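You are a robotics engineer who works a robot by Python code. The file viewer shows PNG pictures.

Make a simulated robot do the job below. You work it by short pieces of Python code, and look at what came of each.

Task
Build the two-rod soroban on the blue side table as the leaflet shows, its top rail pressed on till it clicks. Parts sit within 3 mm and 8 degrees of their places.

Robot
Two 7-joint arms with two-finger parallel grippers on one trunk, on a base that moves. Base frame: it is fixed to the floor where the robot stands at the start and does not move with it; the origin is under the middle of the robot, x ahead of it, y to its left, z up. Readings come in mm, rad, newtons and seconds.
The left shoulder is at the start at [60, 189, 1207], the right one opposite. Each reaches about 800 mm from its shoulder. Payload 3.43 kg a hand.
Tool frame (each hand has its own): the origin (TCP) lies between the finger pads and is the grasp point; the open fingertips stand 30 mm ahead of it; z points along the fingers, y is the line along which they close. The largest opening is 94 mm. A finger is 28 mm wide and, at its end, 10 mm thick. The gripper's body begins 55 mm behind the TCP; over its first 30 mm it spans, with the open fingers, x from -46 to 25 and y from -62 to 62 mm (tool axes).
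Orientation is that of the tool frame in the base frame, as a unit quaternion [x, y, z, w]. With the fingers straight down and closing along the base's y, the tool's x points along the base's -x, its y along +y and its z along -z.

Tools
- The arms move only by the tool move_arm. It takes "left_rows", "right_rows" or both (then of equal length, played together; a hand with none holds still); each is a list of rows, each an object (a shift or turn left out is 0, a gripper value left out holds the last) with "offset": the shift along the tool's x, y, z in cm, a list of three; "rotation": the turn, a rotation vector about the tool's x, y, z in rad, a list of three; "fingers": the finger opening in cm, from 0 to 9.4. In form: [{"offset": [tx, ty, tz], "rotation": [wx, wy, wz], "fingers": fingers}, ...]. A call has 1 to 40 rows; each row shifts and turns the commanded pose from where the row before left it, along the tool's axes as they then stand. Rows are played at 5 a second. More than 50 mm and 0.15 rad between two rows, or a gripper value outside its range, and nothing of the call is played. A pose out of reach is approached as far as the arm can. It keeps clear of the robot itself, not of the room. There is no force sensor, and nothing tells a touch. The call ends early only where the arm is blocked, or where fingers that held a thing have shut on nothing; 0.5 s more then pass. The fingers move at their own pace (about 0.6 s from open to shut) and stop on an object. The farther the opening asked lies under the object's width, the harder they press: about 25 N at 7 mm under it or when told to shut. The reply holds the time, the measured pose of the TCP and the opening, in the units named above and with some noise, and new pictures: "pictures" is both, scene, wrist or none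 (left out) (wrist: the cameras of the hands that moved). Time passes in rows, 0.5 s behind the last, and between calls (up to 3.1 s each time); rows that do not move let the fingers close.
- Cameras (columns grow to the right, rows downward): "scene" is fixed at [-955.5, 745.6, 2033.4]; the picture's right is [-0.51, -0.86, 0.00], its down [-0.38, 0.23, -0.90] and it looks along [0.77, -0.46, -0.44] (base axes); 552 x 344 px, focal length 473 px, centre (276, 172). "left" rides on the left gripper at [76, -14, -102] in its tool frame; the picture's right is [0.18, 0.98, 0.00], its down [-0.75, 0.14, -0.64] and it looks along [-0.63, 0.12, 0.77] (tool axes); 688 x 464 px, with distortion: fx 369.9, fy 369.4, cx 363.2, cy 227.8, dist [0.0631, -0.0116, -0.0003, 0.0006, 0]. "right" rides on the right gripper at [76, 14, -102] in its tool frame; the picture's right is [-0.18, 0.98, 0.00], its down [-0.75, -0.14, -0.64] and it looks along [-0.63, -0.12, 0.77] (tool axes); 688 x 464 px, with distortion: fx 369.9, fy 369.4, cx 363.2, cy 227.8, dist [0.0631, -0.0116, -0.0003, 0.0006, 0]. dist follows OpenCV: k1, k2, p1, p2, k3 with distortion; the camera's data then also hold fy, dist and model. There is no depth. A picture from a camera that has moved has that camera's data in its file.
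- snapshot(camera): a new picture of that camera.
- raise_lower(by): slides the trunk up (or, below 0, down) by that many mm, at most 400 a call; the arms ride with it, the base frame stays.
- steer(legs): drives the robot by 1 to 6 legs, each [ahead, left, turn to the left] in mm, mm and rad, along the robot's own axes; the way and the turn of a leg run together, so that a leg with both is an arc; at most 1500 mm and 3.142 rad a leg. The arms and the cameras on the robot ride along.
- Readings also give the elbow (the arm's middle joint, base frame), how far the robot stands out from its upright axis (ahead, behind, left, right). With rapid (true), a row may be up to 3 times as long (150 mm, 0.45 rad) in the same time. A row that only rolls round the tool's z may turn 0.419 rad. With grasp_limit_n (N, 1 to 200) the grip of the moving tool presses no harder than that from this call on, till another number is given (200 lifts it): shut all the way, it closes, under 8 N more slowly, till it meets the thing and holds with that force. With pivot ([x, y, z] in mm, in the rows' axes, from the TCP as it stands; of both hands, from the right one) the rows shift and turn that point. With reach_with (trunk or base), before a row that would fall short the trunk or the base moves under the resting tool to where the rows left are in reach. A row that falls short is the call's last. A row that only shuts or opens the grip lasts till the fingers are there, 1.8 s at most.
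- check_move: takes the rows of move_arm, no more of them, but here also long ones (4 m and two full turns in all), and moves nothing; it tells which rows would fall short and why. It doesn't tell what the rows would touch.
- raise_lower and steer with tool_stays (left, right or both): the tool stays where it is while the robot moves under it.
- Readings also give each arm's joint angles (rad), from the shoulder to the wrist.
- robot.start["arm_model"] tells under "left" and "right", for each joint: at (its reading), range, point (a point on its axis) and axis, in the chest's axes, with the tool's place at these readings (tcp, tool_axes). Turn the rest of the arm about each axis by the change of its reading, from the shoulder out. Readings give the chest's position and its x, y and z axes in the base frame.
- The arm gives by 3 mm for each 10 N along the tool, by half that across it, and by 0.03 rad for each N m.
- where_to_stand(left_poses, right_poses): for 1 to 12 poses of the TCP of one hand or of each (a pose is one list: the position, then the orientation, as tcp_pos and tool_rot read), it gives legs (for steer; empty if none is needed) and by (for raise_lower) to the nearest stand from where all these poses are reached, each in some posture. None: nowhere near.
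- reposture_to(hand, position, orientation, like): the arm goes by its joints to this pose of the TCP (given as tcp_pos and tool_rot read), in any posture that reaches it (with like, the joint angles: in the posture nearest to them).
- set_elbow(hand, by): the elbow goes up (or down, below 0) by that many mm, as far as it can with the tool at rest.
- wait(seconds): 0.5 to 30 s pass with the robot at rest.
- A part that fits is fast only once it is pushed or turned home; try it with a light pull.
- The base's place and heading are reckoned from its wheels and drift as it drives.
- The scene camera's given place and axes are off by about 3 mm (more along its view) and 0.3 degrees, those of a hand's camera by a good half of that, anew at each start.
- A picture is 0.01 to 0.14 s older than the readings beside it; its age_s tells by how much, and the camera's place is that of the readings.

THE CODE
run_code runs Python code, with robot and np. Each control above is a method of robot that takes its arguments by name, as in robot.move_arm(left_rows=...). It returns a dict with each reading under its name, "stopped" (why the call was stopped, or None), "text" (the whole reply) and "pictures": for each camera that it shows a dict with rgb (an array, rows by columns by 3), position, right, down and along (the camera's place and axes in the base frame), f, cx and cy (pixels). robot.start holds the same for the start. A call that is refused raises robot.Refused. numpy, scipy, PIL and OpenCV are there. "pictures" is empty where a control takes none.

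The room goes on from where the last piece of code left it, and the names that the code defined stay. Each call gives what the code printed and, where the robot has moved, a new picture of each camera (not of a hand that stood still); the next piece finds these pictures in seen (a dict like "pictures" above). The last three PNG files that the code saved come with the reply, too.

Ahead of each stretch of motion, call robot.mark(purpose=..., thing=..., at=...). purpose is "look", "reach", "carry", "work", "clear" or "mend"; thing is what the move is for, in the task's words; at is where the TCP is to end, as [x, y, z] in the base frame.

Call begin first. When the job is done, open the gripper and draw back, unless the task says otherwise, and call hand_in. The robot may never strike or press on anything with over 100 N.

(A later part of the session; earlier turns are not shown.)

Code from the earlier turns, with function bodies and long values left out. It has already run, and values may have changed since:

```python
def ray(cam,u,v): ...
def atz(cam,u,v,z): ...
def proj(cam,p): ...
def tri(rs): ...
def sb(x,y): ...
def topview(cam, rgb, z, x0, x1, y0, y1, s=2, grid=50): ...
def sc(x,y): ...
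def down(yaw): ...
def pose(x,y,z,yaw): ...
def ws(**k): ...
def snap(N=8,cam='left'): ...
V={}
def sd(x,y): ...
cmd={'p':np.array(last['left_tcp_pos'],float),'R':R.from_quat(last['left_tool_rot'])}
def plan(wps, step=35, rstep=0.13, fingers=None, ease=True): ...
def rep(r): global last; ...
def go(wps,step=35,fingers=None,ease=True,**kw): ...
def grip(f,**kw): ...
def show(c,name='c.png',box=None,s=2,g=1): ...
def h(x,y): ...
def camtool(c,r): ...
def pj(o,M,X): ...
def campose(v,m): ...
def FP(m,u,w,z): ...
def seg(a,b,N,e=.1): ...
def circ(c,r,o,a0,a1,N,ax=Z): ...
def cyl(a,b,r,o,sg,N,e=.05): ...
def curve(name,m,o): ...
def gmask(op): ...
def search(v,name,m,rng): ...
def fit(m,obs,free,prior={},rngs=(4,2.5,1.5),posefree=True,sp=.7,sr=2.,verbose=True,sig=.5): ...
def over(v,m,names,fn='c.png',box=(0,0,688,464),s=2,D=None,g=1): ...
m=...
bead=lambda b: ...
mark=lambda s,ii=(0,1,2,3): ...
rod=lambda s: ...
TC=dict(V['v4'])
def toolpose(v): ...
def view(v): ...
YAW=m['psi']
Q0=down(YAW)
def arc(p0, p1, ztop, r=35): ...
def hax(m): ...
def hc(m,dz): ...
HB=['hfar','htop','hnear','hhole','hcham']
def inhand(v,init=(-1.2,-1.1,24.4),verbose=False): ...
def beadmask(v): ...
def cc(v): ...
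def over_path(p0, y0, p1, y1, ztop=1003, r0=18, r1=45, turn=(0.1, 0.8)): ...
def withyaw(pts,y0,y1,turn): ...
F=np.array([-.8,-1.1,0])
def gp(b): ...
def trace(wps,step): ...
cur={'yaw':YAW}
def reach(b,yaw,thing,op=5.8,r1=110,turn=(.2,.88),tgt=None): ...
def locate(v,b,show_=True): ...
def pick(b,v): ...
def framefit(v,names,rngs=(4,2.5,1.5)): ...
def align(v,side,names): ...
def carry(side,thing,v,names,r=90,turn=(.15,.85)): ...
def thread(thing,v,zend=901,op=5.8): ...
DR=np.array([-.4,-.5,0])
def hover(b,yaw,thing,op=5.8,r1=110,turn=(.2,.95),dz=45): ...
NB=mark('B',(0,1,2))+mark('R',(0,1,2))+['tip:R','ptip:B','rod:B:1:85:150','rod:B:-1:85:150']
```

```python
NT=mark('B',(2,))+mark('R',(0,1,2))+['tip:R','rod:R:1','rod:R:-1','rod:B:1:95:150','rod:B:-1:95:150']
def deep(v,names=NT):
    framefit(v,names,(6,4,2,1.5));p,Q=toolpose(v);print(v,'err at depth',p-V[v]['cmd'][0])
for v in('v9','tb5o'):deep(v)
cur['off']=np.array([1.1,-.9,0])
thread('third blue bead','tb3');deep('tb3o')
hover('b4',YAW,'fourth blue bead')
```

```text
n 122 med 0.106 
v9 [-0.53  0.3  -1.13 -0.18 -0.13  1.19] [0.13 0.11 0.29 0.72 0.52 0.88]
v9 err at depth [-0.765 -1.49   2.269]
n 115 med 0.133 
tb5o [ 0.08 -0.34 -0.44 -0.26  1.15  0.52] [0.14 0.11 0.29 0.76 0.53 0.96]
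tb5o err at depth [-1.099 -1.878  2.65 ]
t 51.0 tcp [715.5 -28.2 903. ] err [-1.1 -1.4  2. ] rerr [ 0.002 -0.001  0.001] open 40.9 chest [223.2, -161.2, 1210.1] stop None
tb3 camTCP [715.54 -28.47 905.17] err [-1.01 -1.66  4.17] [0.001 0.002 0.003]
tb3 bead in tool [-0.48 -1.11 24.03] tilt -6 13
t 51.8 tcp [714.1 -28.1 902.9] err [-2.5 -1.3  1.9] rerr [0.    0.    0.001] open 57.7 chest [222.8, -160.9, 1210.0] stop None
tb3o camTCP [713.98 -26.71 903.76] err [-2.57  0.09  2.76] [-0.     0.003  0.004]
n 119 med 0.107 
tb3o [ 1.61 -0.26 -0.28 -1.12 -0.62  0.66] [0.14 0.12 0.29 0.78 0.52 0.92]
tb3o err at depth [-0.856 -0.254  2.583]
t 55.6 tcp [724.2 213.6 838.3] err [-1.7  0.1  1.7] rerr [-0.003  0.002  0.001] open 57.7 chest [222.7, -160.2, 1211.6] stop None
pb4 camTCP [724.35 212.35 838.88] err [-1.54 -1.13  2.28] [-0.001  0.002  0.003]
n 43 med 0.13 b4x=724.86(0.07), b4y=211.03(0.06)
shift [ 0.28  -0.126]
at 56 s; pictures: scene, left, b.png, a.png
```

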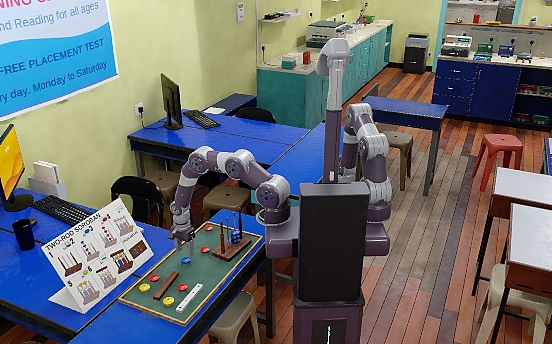

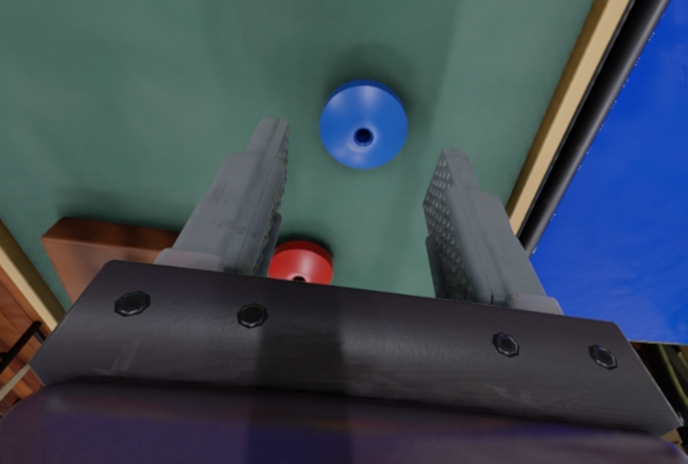

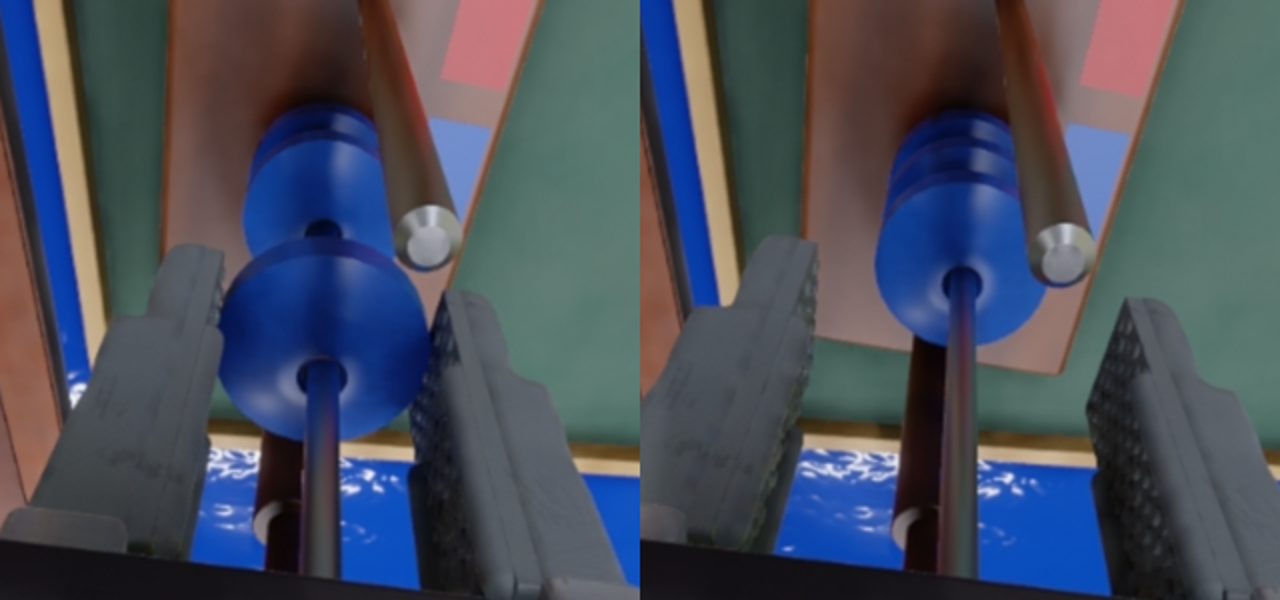

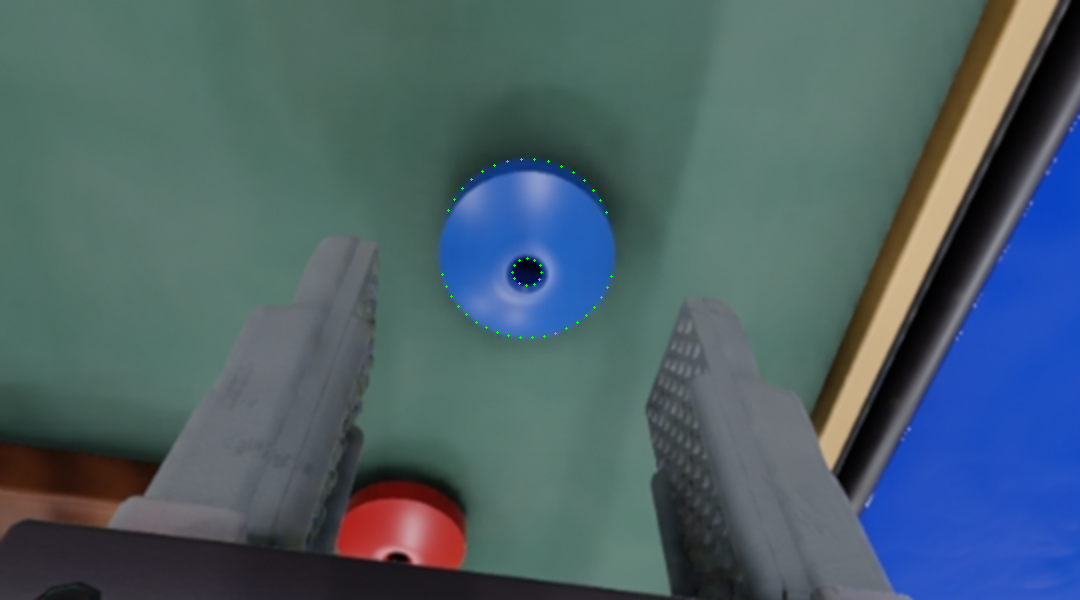

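```python
pick('b4','pb4')
NB=mark('B',(1,2))+mark('R',(0,1,2))+['tip:R','ptip:B','rod:B:1:100:150','rod:B:-1:100:150']
carry('B','fourth blue bead','cb4',NB,r=110)
```

```text
t 56.9 tcp [725.2 213.5 792.9] err [-1.9  0.1  1.6] rerr [-0.004  0.     0.001] open 57.7 chest [222.7, -160.2, 1211.6] stop None
t 58.3 tcp [724.8 213.6 793. ] err [-2.3  0.2  1.7] rerr [0.001 0.006 0.004] open 40.7 chest [222.7, -160.2, 1211.5] stop None
gb4 camTCP [725.12 211.75 793.11] err [-1.95 -1.65  1.81] [0.001 0.007 0.003]
gb4 bead in tool [-0.35 -1.19 23.78] tilt 1 3
t 61.6 tcp [717.1 -28.4 988.7] err [-0.4 -1.   2.5] rerr [0.    0.    0.004] open 40.7 chest [223.2, -161.0, 1210.4] stop None
cb4 camTCP [716.93 -28.4  990.38] err [-0.58 -0.96  4.15] [0.    0.002 0.003]
n 70 med 0.135 
cb4 [ 0.68 -0.23 -0.98 -0.55  0.74 -0.34] [0.14 0.15 0.36 0.78 0.73 1.2 ]
cb4 bead in tool [-0.61 -1.18 24.02] tilt -1 8
cmd err [ 0.003 -1.257  3.169] OFFSET [ 0.871 -0.338 14.057]
at 62 s; pictures: scene, left, a.png
```

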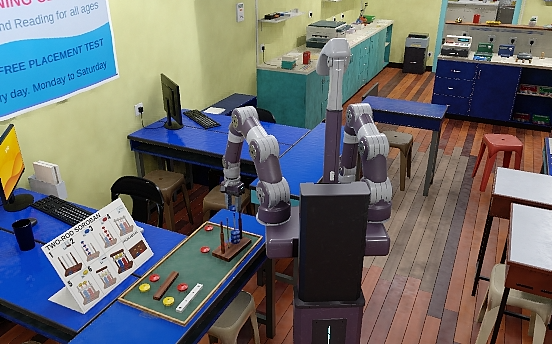

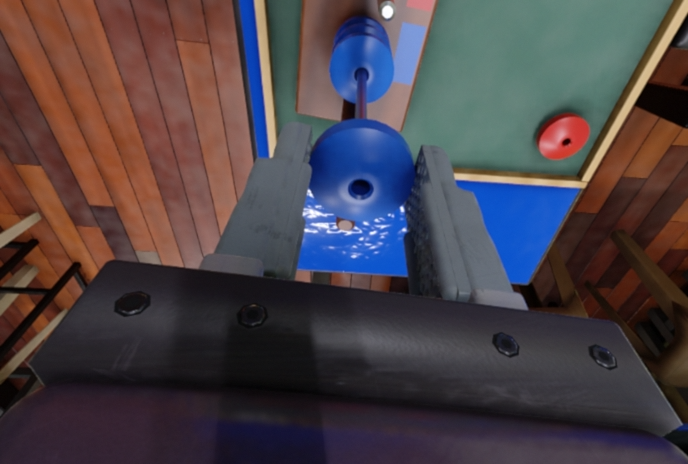

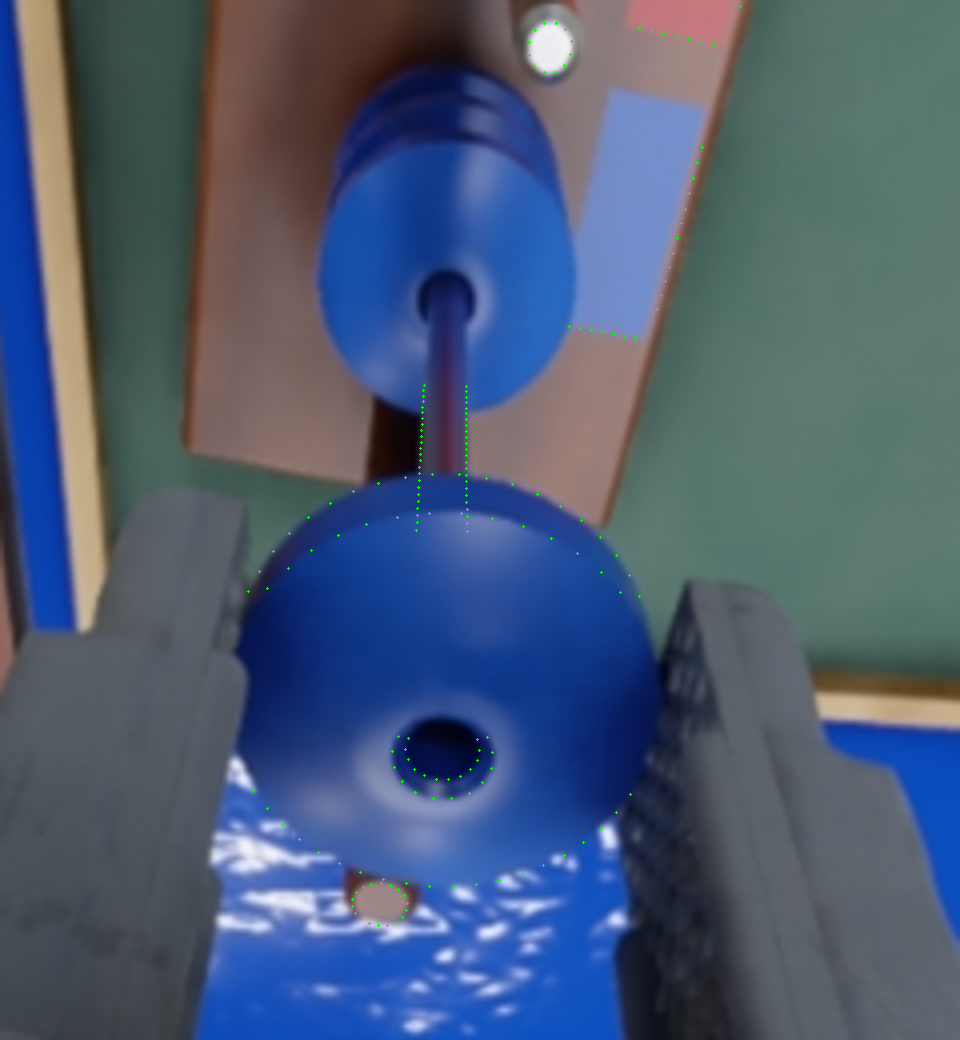

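```python
cur['off']=np.array([.35,-.2,0])
thread('fourth blue bead','tb4')
NT=mark('R',(0,1,2))+['tip:R','rod:R:1','rod:R:-1','rod:B:1:112:150','rod:B:-1:112:150'];deep('tb4o',NT)
hover('r1',YAW,'first red bead',r1=80)
```

```text
t 63.9 tcp [715.5 -28.8 901.6] err [-1.7 -1.6  0.6] rerr [0.    0.    0.004] open 40.7 chest [223.2, -161.2, 1210.4] stop None
tb4 camTCP [715.31 -30.09 903.83] err [-1.85 -2.84  2.83] [-0.001  0.002  0.003]
tb4 bead in tool [-0.67 -1.13 24.19] tilt -9 13
t 64.5 tcp [715.1 -29.1 901.7] err [-2.1 -1.9  0.7] rerr [0.    0.    0.004] open 57.8 chest [222.9, -161.3, 1210.4] stop None
tb4o camTCP [714.93 -30.3  903.89] err [-2.24 -3.05  2.89] [-0.001  0.003  0.003]
n 96 med 0.112 
tb4o [ 0.97  1.05 -0.69 -0.43  0.37  0.54] [0.15 0.1  0.31 0.77 0.63 1.03]
tb4o err at depth [-1.267 -2.02   2.214]
t 67.9 tcp [752.5 109.2 839.1] err [-2.1 -0.4  2.5] rerr [-0.001  0.003  0.004] open 57.8 chest [222.9, -160.8, 1210.4] stop None
pr1 camTCP [753.69 107.93 839.75] err [-0.87 -1.67  3.15] [0.001 0.004 0.002]
n 44 med 0.102 r1x=753.52(0.06), r1y=107.31(0.06)
shift [0.271 0.031]
at 68 s; pictures: scene, left, b.png, a.png
```

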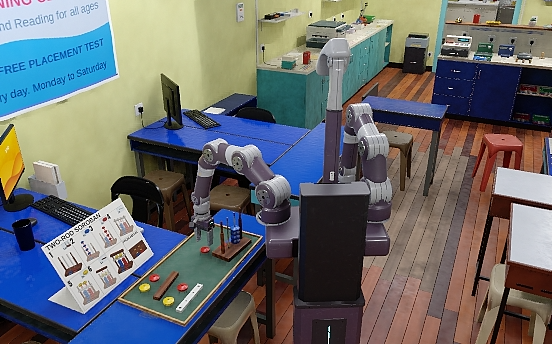

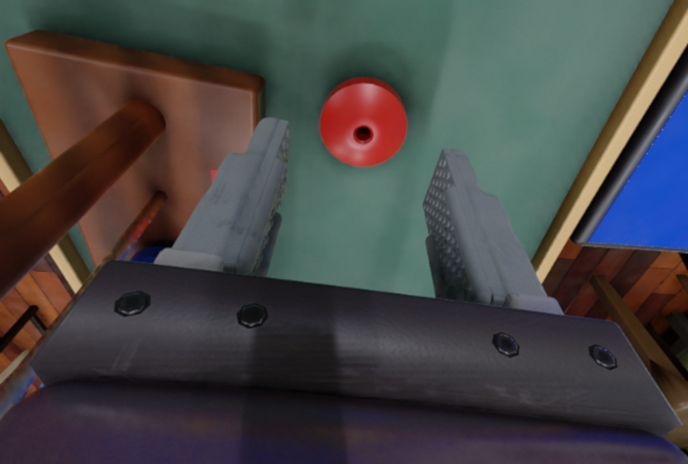

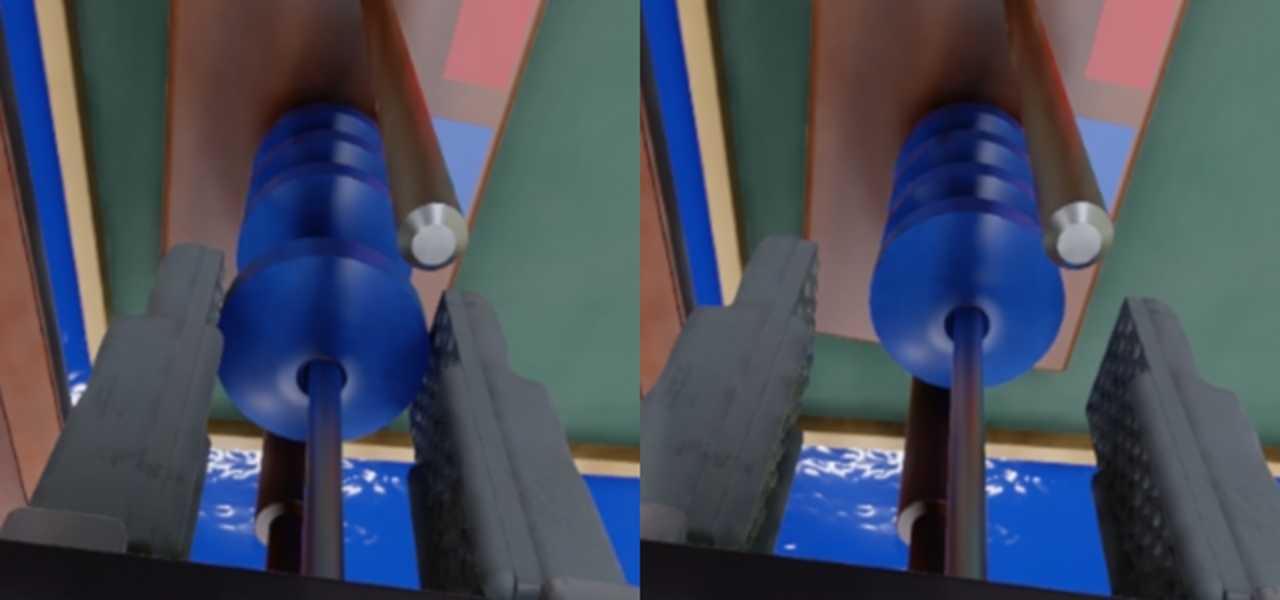

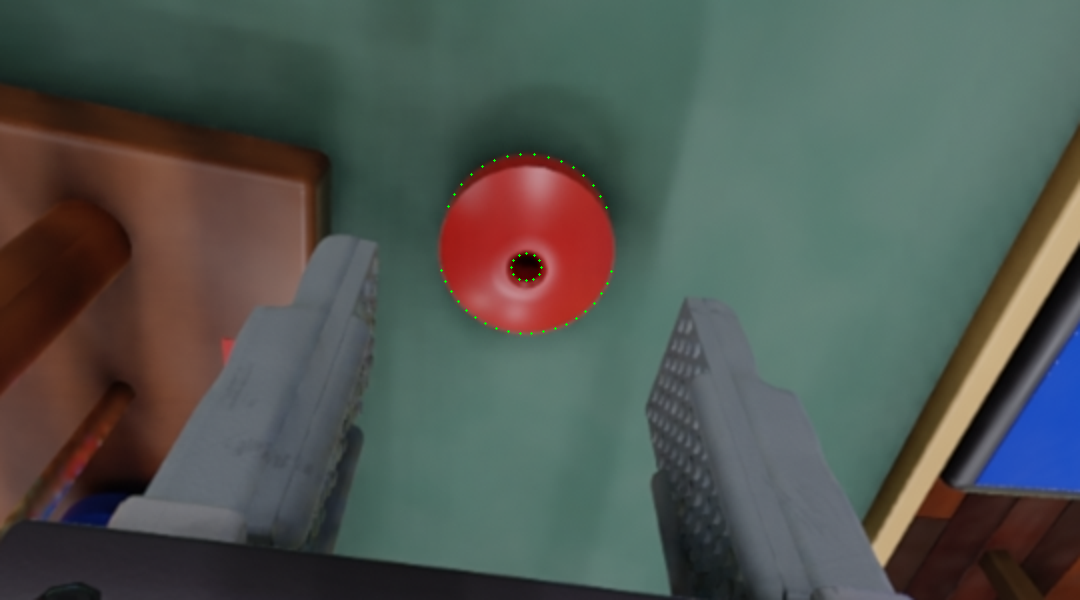

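```python
pick('r1','pr1')
NR=mark('R')+mark('B',(2,3))+['ptip:R','tip:B','rod:R:1:0:150','rod:R:-1:0:150','foot:R']
carry('R','first red bead','cr1',NR,r=60)
```

```text
t 69.0 tcp [754.5 109.2 793.3] err [-0.6 -1.   2. ] rerr [-0.001  0.003  0.004] open 57.8 chest [223.1, -160.7, 1210.4] stop None
t 70.7 tcp [754.  109.3 793.7] err [-1.1 -0.9  2.4] rerr [ 0.002 -0.001  0.004] open 40.4 chest [223.0, -160.6, 1210.4] stop None
gr1 camTCP [751.85 109.1  794.6 ] err [-3.23 -1.06  3.3 ] [0.    0.002 0.001]
gr1 bead in tool [-0.45 -1.24 23.5 ] tilt 13 8
t 73.4 tcp [693.   17.2 988.4] err [-0.7 -1.7  2.4] rerr [0.001 0.002 0.004] open 40.4 chest [223.3, -160.8, 1210.4] stop None
cr1 camTCP [693.1   16.36 989.2 ] err [-0.56 -2.49  3.24] [-0.     0.004  0.003]
n 124 med 0.156 
cr1 [ 0.12  0.71 -0.29 -0.24 -0.66 -0.11] [0.12 0.13 0.24 0.61 0.53 0.97]
cr1 bead in tool [-0.78 -1.21 23.92] tilt 15 9
cmd err [-0.376 -1.806  2.999] OFFSET [ 0.438 -0.945 13.718]
at 73 s; pictures: scene, left, a.png
```

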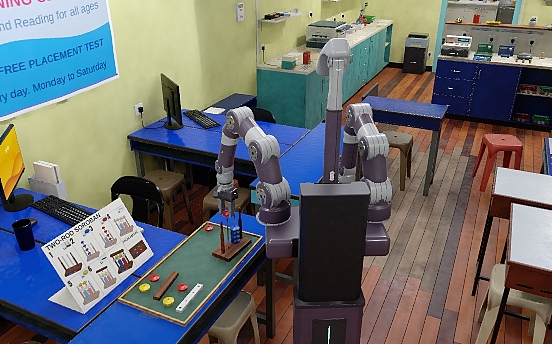

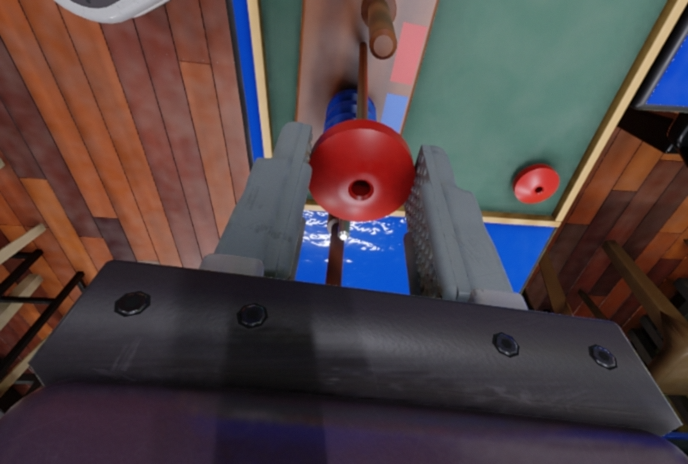

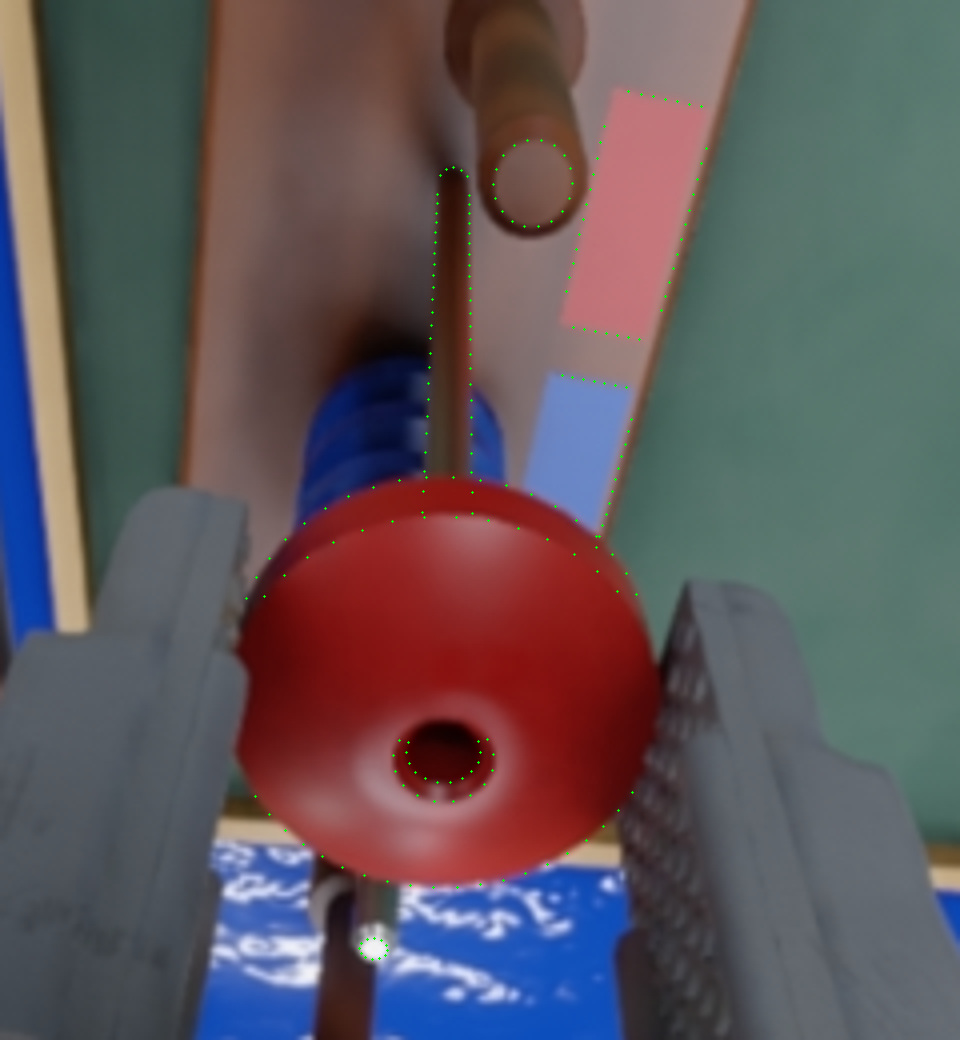

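```python
cur['off']=np.array([0.,-.9,0])
thread('first red bead','tr1',op=5.2)
rows,o=trace(over_path(cmd['p'],YAW,gp('r2'),YAW,r1=130),30)
tx=robot.check_move(left_rows=rows)['text'];print(tx)
if 'every row' in tx: hover('r2',YAW,'second red bead',op=5.2,r1=130)
```

```text
t 75.9 tcp [691.   19.2 902.6] err [-2.7 -0.6  1.6] rerr [0.001 0.002 0.004] open 40.4 chest [222.8, -161.1, 1210.4] stop None
tr1 camTCP [691.89  17.6  903.86] err [-1.77 -2.15  2.86] [0.002 0.005 0.002]
tr1 bead in tool [-0.9  -1.18 24.15] tilt 13 15
t 76.4 tcp [690.7  19.1 902.6] err [-3.  -0.7  1.6] rerr [0.001 0.002 0.004] open 51.5 chest [222.8, -161.1, 1210.4] stop None
tr1o camTCP [691.67  17.49 903.91] err [-1.99 -2.26  2.91] [0.002 0.006 0.002]
every row is in reach
t 80.3 tcp [910.5  21.5 839.1] err [-2.1 -0.   2.5] rerr [0.001 0.002 0.004] open 51.5 chest [223.6, -161.1, 1210.4] stop None
pr2 camTCP [911.45  22.25 839.58] err [-1.18  0.72  2.98] [0.    0.004 0.002]
n 45 med 0.281 r2x=911.80(0.07), r2y=20.15(0.07)
shift [0.484 0.931]
at 80 s; pictures: scene, left, b.png, a.png
```

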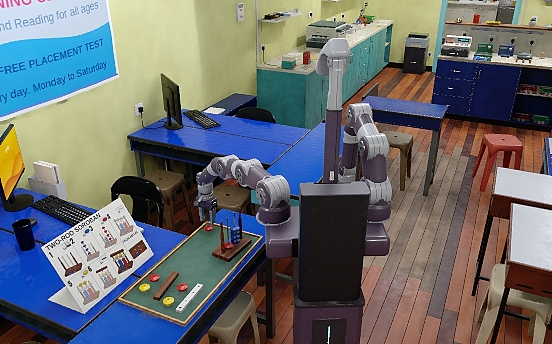

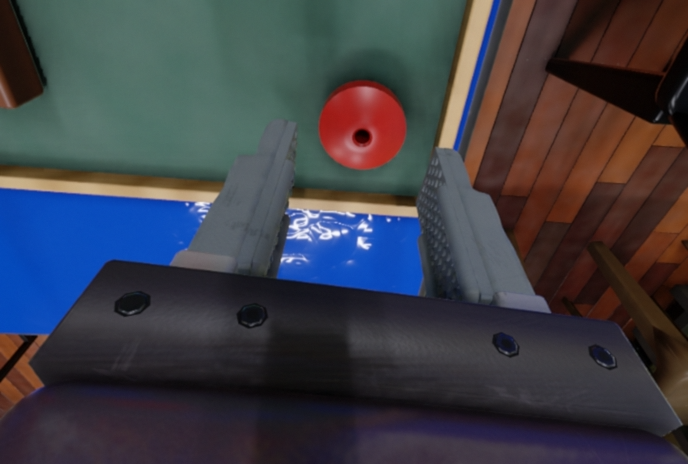

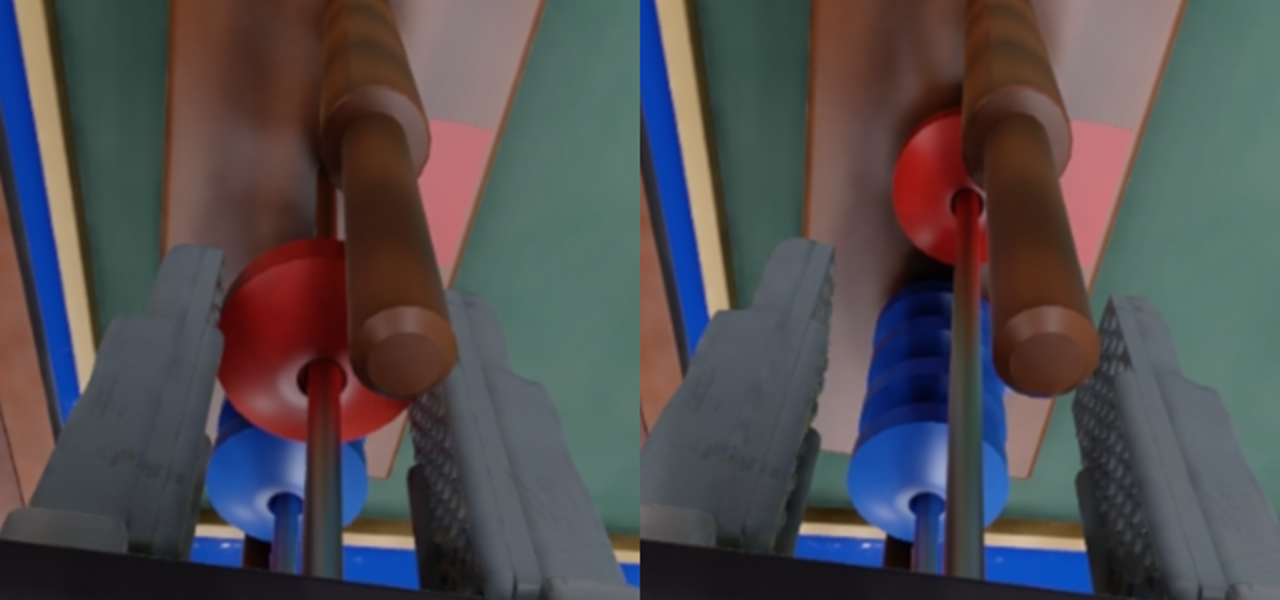

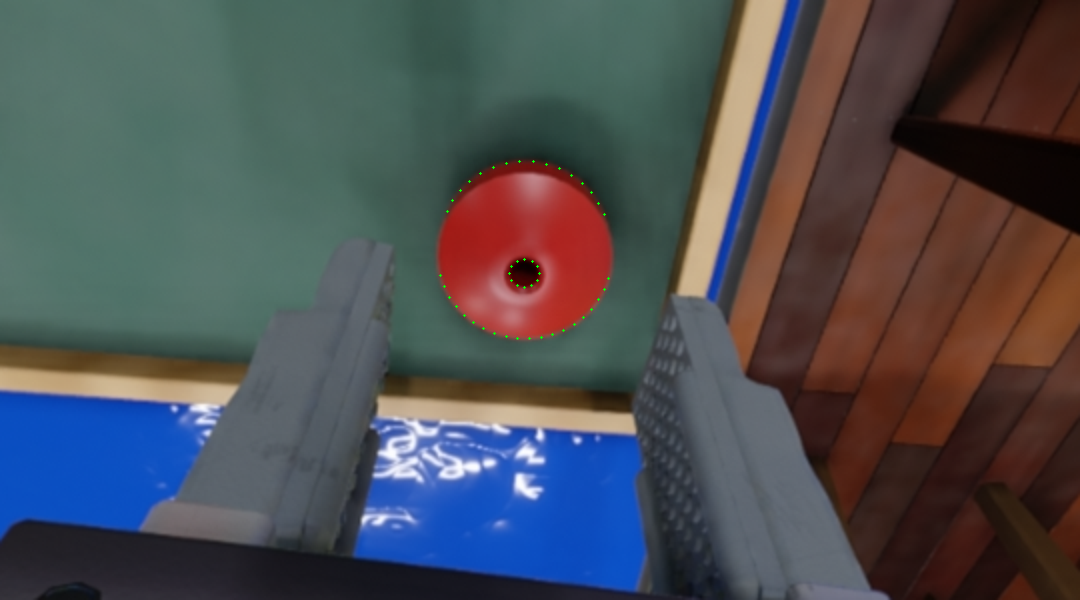

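```python
c=cc('pr2');bb=np.array([m['r2x'],m['r2y'],768])
rim=[Q0.inv().apply(atz(c,100+x/2,y/2,768)-bb) for x,y in[(690,250),(715,130)]];print(rim)
fo=atz(TC,100+722/2,312/2,27)-F;print('finger outer',fo)
assert min(r[1] for r in rim)-fo[1]>1
pick('r2','pr2')
NR=mark('R')+mark('B',(2,3))+['ptip:R','tip:B','rod:R:1:40:150','rod:R:-1:40:150']
carry('R','second red bead','cr2',NR,r=110)
```

```text
[array([ 7.742, 40.294,  0.   ]), array([35.334, 36.44 ,  0.   ])]
finger outer [13.436 37.588 27.   ]
Traceback (most recent call last):
  File "code35", line 5, in <module>
    assert min(r[1] for r in rim)-fo[1]>1
           ^^^^^^^^^^^^^^^^^^^^^^^^^^^^^^
AssertionError
at 80 s; pictures: none, as the robot has not moved
```

```python
def pick(b,v,yaw=None,op=None):
    p,Q=toolpose(v);d=np.array([m[b+'x'],m[b+'y'],0])-(p+Q.apply(F+[0,0,24]));
    if yaw is not None: cur['yaw']=yaw
    xy=(cmd['p']+d)[:2]
    go([(np.r_[xy,805],down(cur['yaw'])),(np.r_[xy,791.3],down(cur['yaw']))],step=18,fingers=op)
    r=grip(0,grasp_limit_n=12);view('g'+b)
    assert 38<r['left_opening']<43, 'no bead'
    cur['b']=inhand('g'+b)
pick('r2','pr2',yaw=YAW+.12,op=4.8)
NR=mark('R')+mark('B',(2,3))+['ptip:R','tip:B','rod:R:1:40:150','rod:R:-1:40:150']
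carry('R','second red bead','cr2',NR,r=110)
```

```text
t 81.5 tcp [912.1  20.1 793.8] err [-1.6 -0.5  2.5] rerr [0.004 0.007 0.003] open 47.8 chest [223.5, -161.1, 1210.4] stop None
t 82.5 tcp [912.4  20.2 794.3] err [-1.3 -0.4  3. ] rerr [-0.004  0.005  0.003] open 40.4 chest [223.3, -161.2, 1210.4] stop None
gr2 camTCP [912.14  20.   793.42] err [-1.55 -0.63  2.12] [-0.002  0.005  0.004]
gr2 bead in tool [-0.02 -1.23 23.44] tilt 21 14
t 85.8 tcp [692.7  17.  988.5] err [-1.1 -1.5  2.6] rerr [-0.004  0.     0.004] open 40.8 chest [223.0, -160.8, 1212.3] stop None
cr2 camTCP [692.7   18.23 988.38] err [-1.15 -0.24  2.48] [-0.001  0.003  0.001]
n 118 med 0.147 
cr2 [-0.07 -0.92  0.04 -0.48 -0.13  0.54] [0.13 0.14 0.24 0.66 0.57 0.98]
cr2 bead in tool [-0.27 -1.21 23.88] tilt 22 10
cmd err [-1.172 -1.185  2.551] OFFSET [-0.433 -0.278 13.242]
at 86 s; pictures: scene, left, a.png
```

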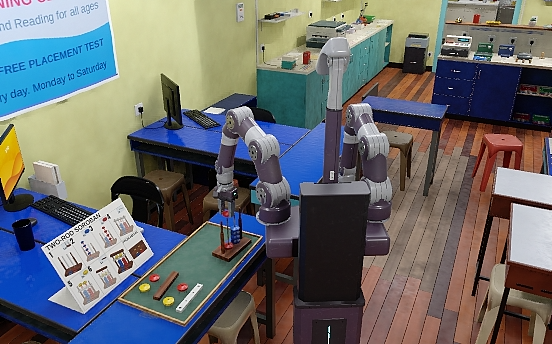

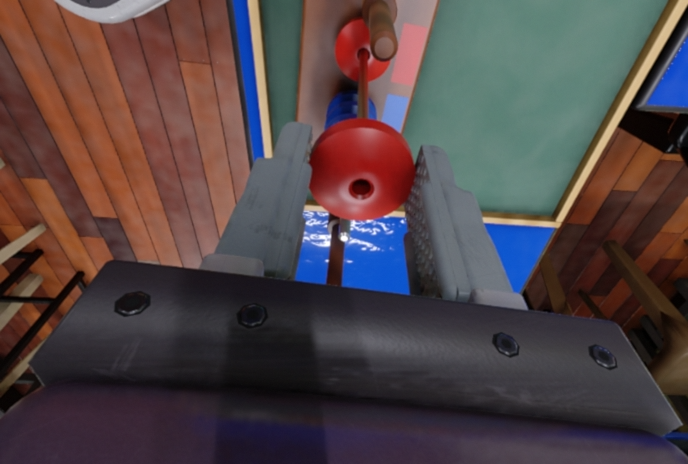

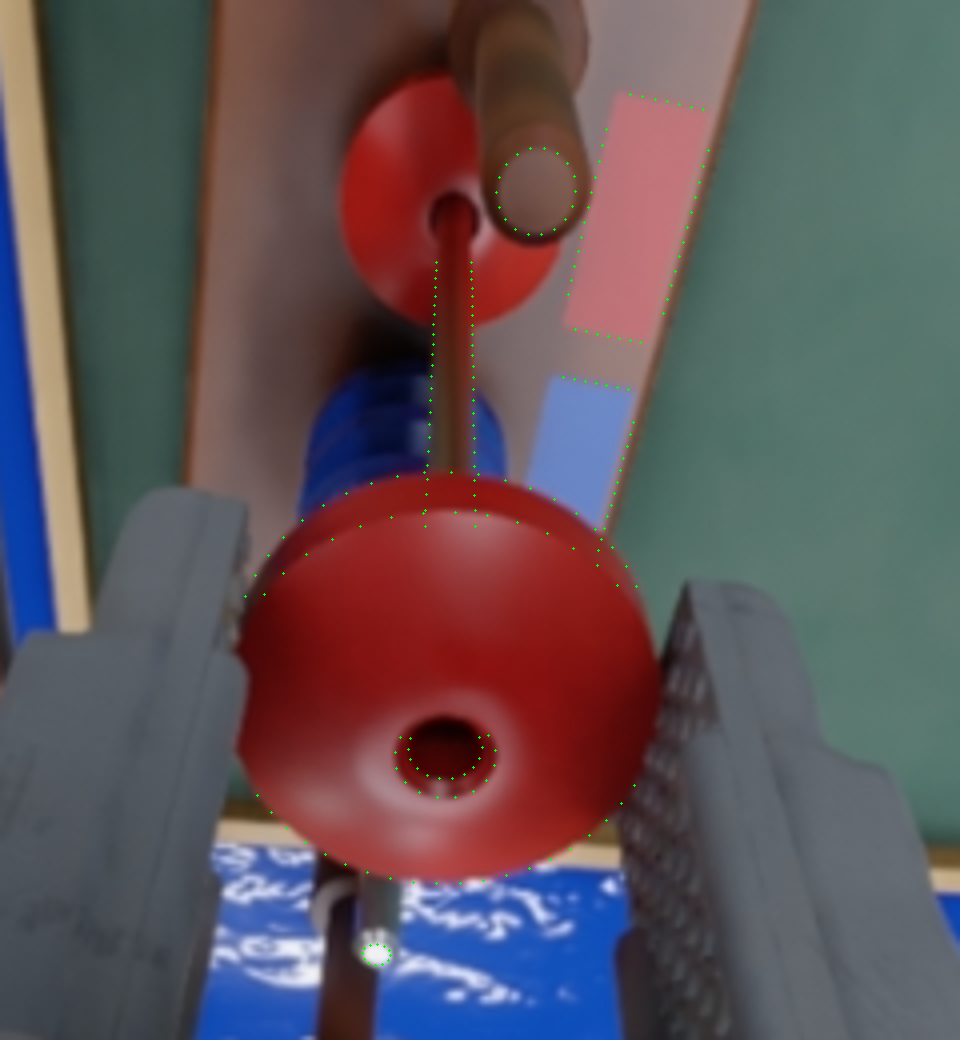

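```python
for b,p in dict(r3=(849,254),r4=(934,494),y1=(1093,158)).items():
    m[b+'x'],m[b+'y']=atz(cc('v1'),*h(*p),780)[:2];print(b,m[b+'x'],m[b+'y'])
cur['off']=np.array([-.5,-.6,0])
thread('second red bead','tr2',op=5.2)
hover('r3',YAW+.15,'third red bead',op=5.2,r1=130,dz=60)
show(V['pr3'])
```

```text
r3 559.4042453864719 290.94752992074314
r4 677.3545888821467 370.0446413647819
y1 509.5345905423683 366.922662638945
t 88.2 tcp [692.7  18.5 902.4] err [-1.6 -0.6  1.4] rerr [-0.004  0.     0.004] open 40.8 chest [222.6, -160.9, 1212.3] stop None
tr2 camTCP [692.51  17.61 903.73] err [-1.84 -1.46  2.73] [-0.001  0.002  0.003]
tr2 bead in tool [-0.41 -1.19 24.07] tilt 17 15
t 88.7 tcp [693.3  17.9 902.6] err [-1.  -1.2  1.6] rerr [-0.004  0.     0.004] open 51.7 chest [222.5, -160.9, 1212.3] stop None
tr2o camTCP [693.97  16.92 904.44] err [-0.38 -2.15  3.44] [0.    0.003 0.004]
t 92.7 tcp [557.8 292.4 853.8] err [-2.9 -0.9  2.2] rerr [-0.002  0.001  0.001] open 51.7 chest [222.2, -159.0, 1212.6] stop None
pr3 camTCP [558.81 291.9  854.17] err [-1.91 -1.36  2.57] [0.    0.002 0.001]
n 42 med 0.079 r3x=559.18(0.07), r3y=291.90(0.07)
shift [-0.225  0.957]
at 93 s; pictures: scene, left, b.png, a.png, c.png
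```

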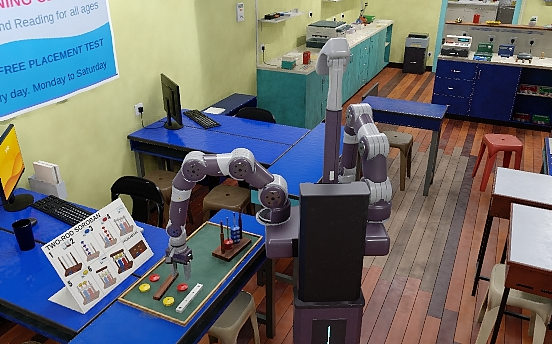

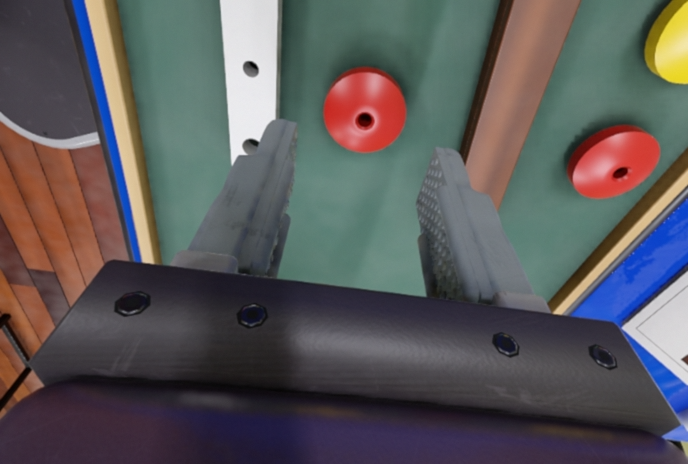

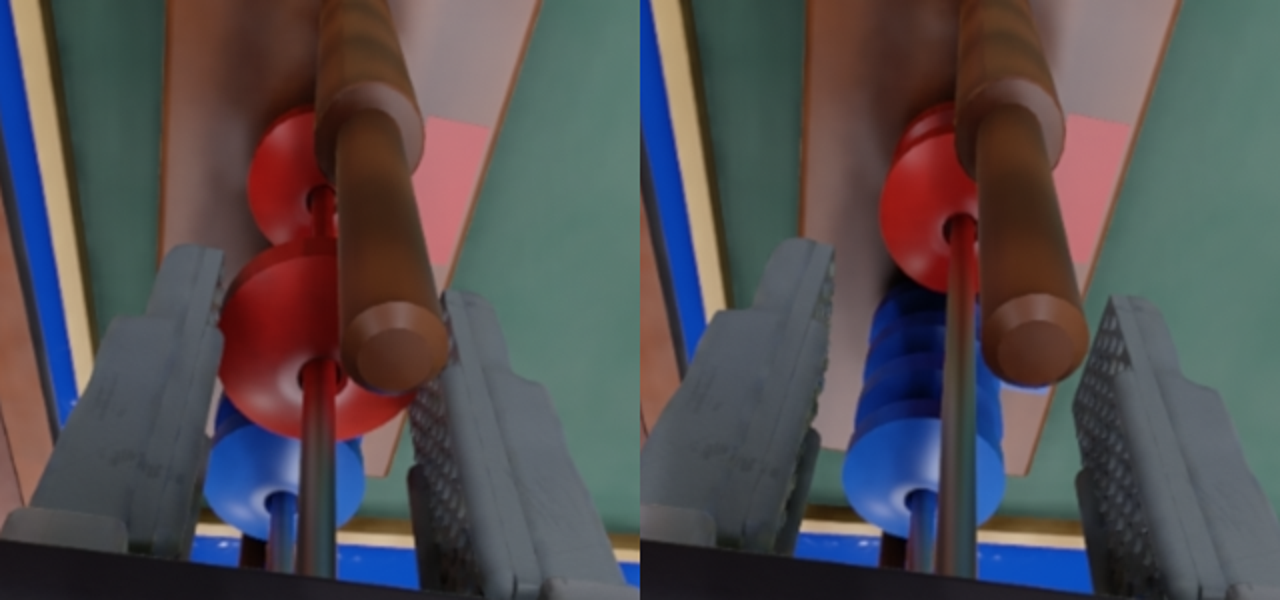

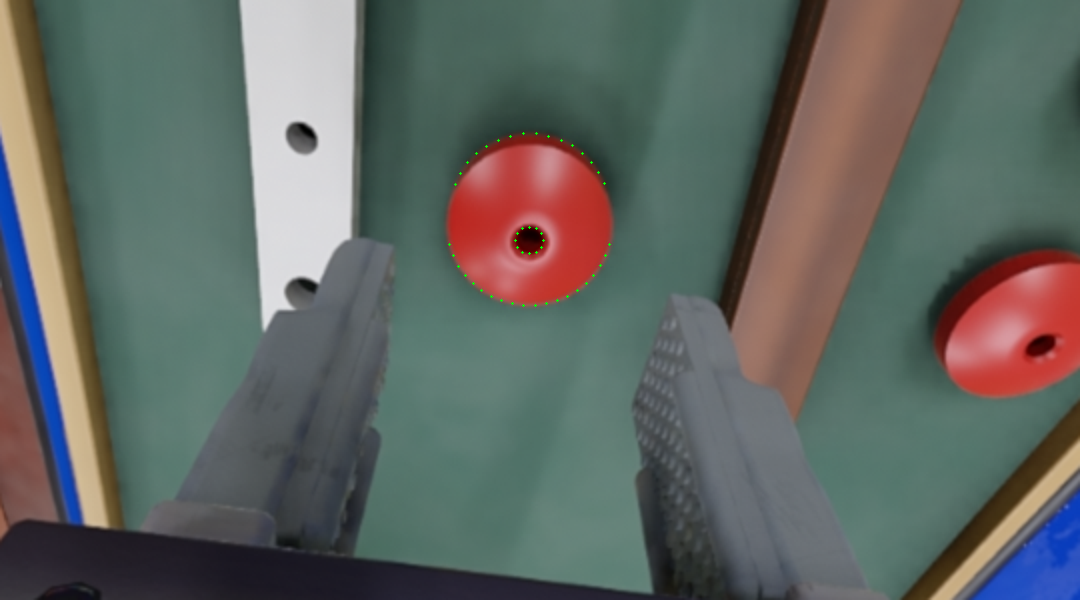

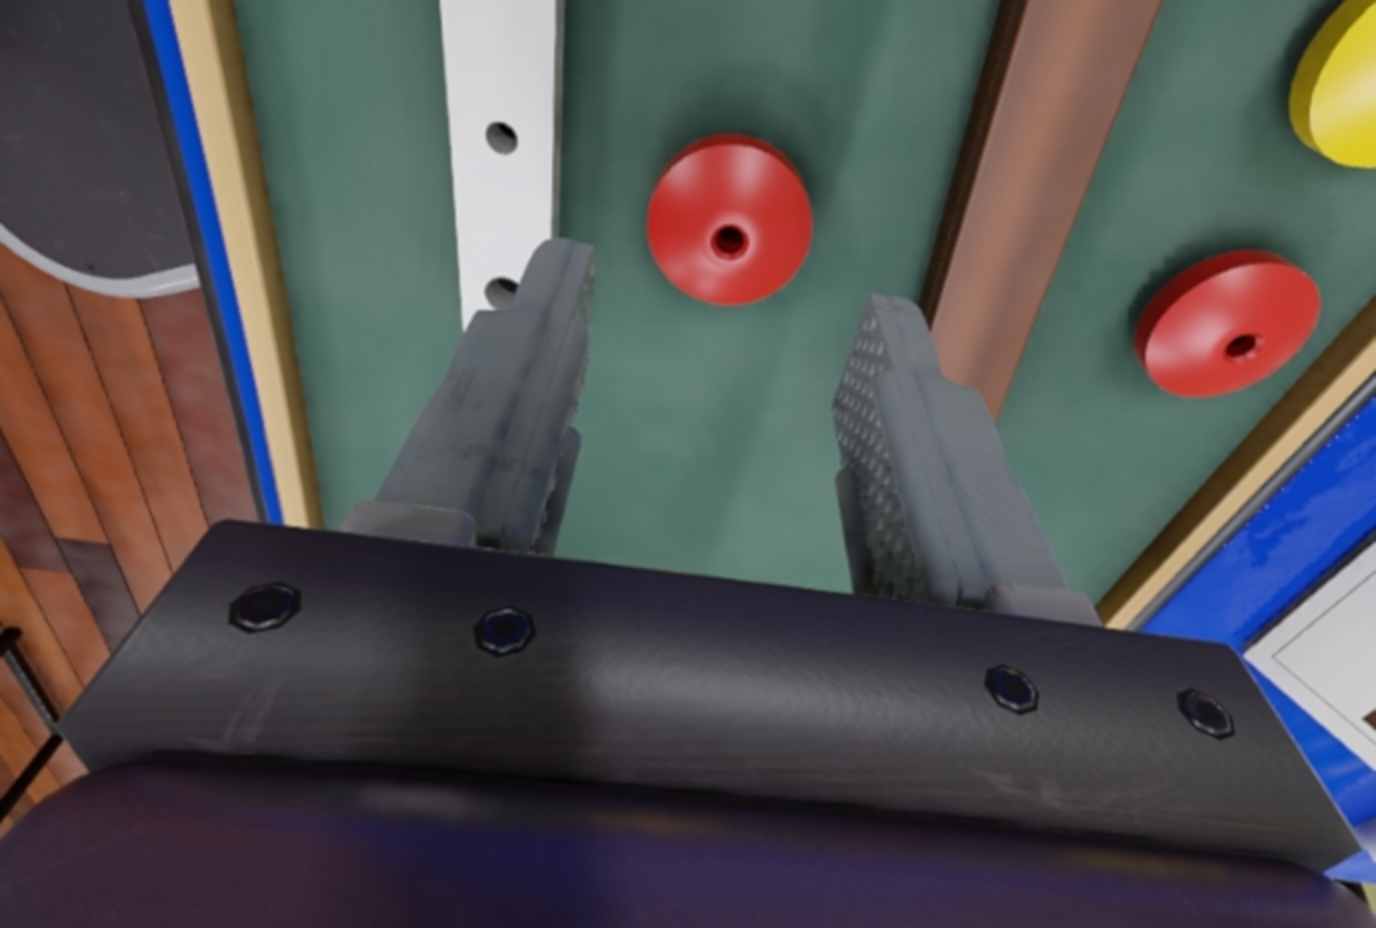

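```python
c=cc('pr3');bb=np.array([m['r3x'],m['r3y'],768])
rim=[cmd['R'].inv().apply(atz(c,*h(x,y),z)-bb) for x,y,z in[(560,190,760),(935,240,760),(945,200,760)]];print(rim)
assert min(abs(r[1]) for r in rim)>41
locate('pr3','r4',False)
bb=np.array([m['r4x'],m['r4y'],768]);print('r4 rim',[down(-.975).inv().apply(atz(c,*h(x,y),z)-bb) for x,y,z in[(1376,297,760),(1100,620,760),(1376,325,768),(1107,625,768)]])
pick('r3','pr3')
NR=mark('R')+mark('B',(2,3))+['ptip:R','tip:B','rod:R:1:60:150','rod:R:-1:60:150']
carry('R','third red bead','cr3',NR,r=130)
show(V['gr3'])
```

```text
[array([ -3.411, -45.004,   8.   ]), array([ 1.821, 57.361,  8.   ]), array([12.763, 55.871,  8.   ])]
n 48 med 0.093 r4x=676.75(0.07), r4y=370.58(0.06)
shift [-0.608  0.536]
r4 rim [array([12.973, 43.206,  8.   ]), array([-137.502,   46.828,    8.   ]), array([ 8.129, 41.534,  0.   ]), array([-131.054,   42.773,    0.   ])]
t 94.6 tcp [558.1 293.3 793.1] err [-3.5 -1.3  1.8] rerr [ 0.     0.    -0.002] open 51.7 chest [222.1, -159.0, 1212.6] stop None
t 95.9 tcp [559.3 292.8 793.4] err [-2.3 -1.8  2.1] rerr [-0.003  0.004 -0.   ] open 40.6 chest [222.1, -159.1, 1212.6] stop None
gr3 camTCP [560.17 294.05 793.12] err [-1.38 -0.5   1.82] [ 0.     0.003 -0.002]
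gr3 bead in tool [-0.61 -1.2  24.03] tilt -7 -3
t 99.6 tcp [692.   17.2 988.3] err [-1.6 -1.8  1.8] rerr [-0.002  0.004  0.001] open 40.6 chest [221.8, -161.4, 1212.6] stop None
cr3 camTCP [692.34  16.82 988.65] err [-1.22 -2.15  2.17] [-0.001  0.004  0.002]
n 104 med 0.118 
cr3 [ 0.73  0.71  0.88 -0.42  1.25  0.45] [0.12 0.14 0.25 0.68 0.59 0.98]
cr3 bead in tool [-0.89 -1.23 24.36] tilt 2 3
cmd err [-0.587 -1.469  3.014] OFFSET [ 0.173 -0.582 13.822]
at 100 s; pictures: scene, left, a.png, c.png
```

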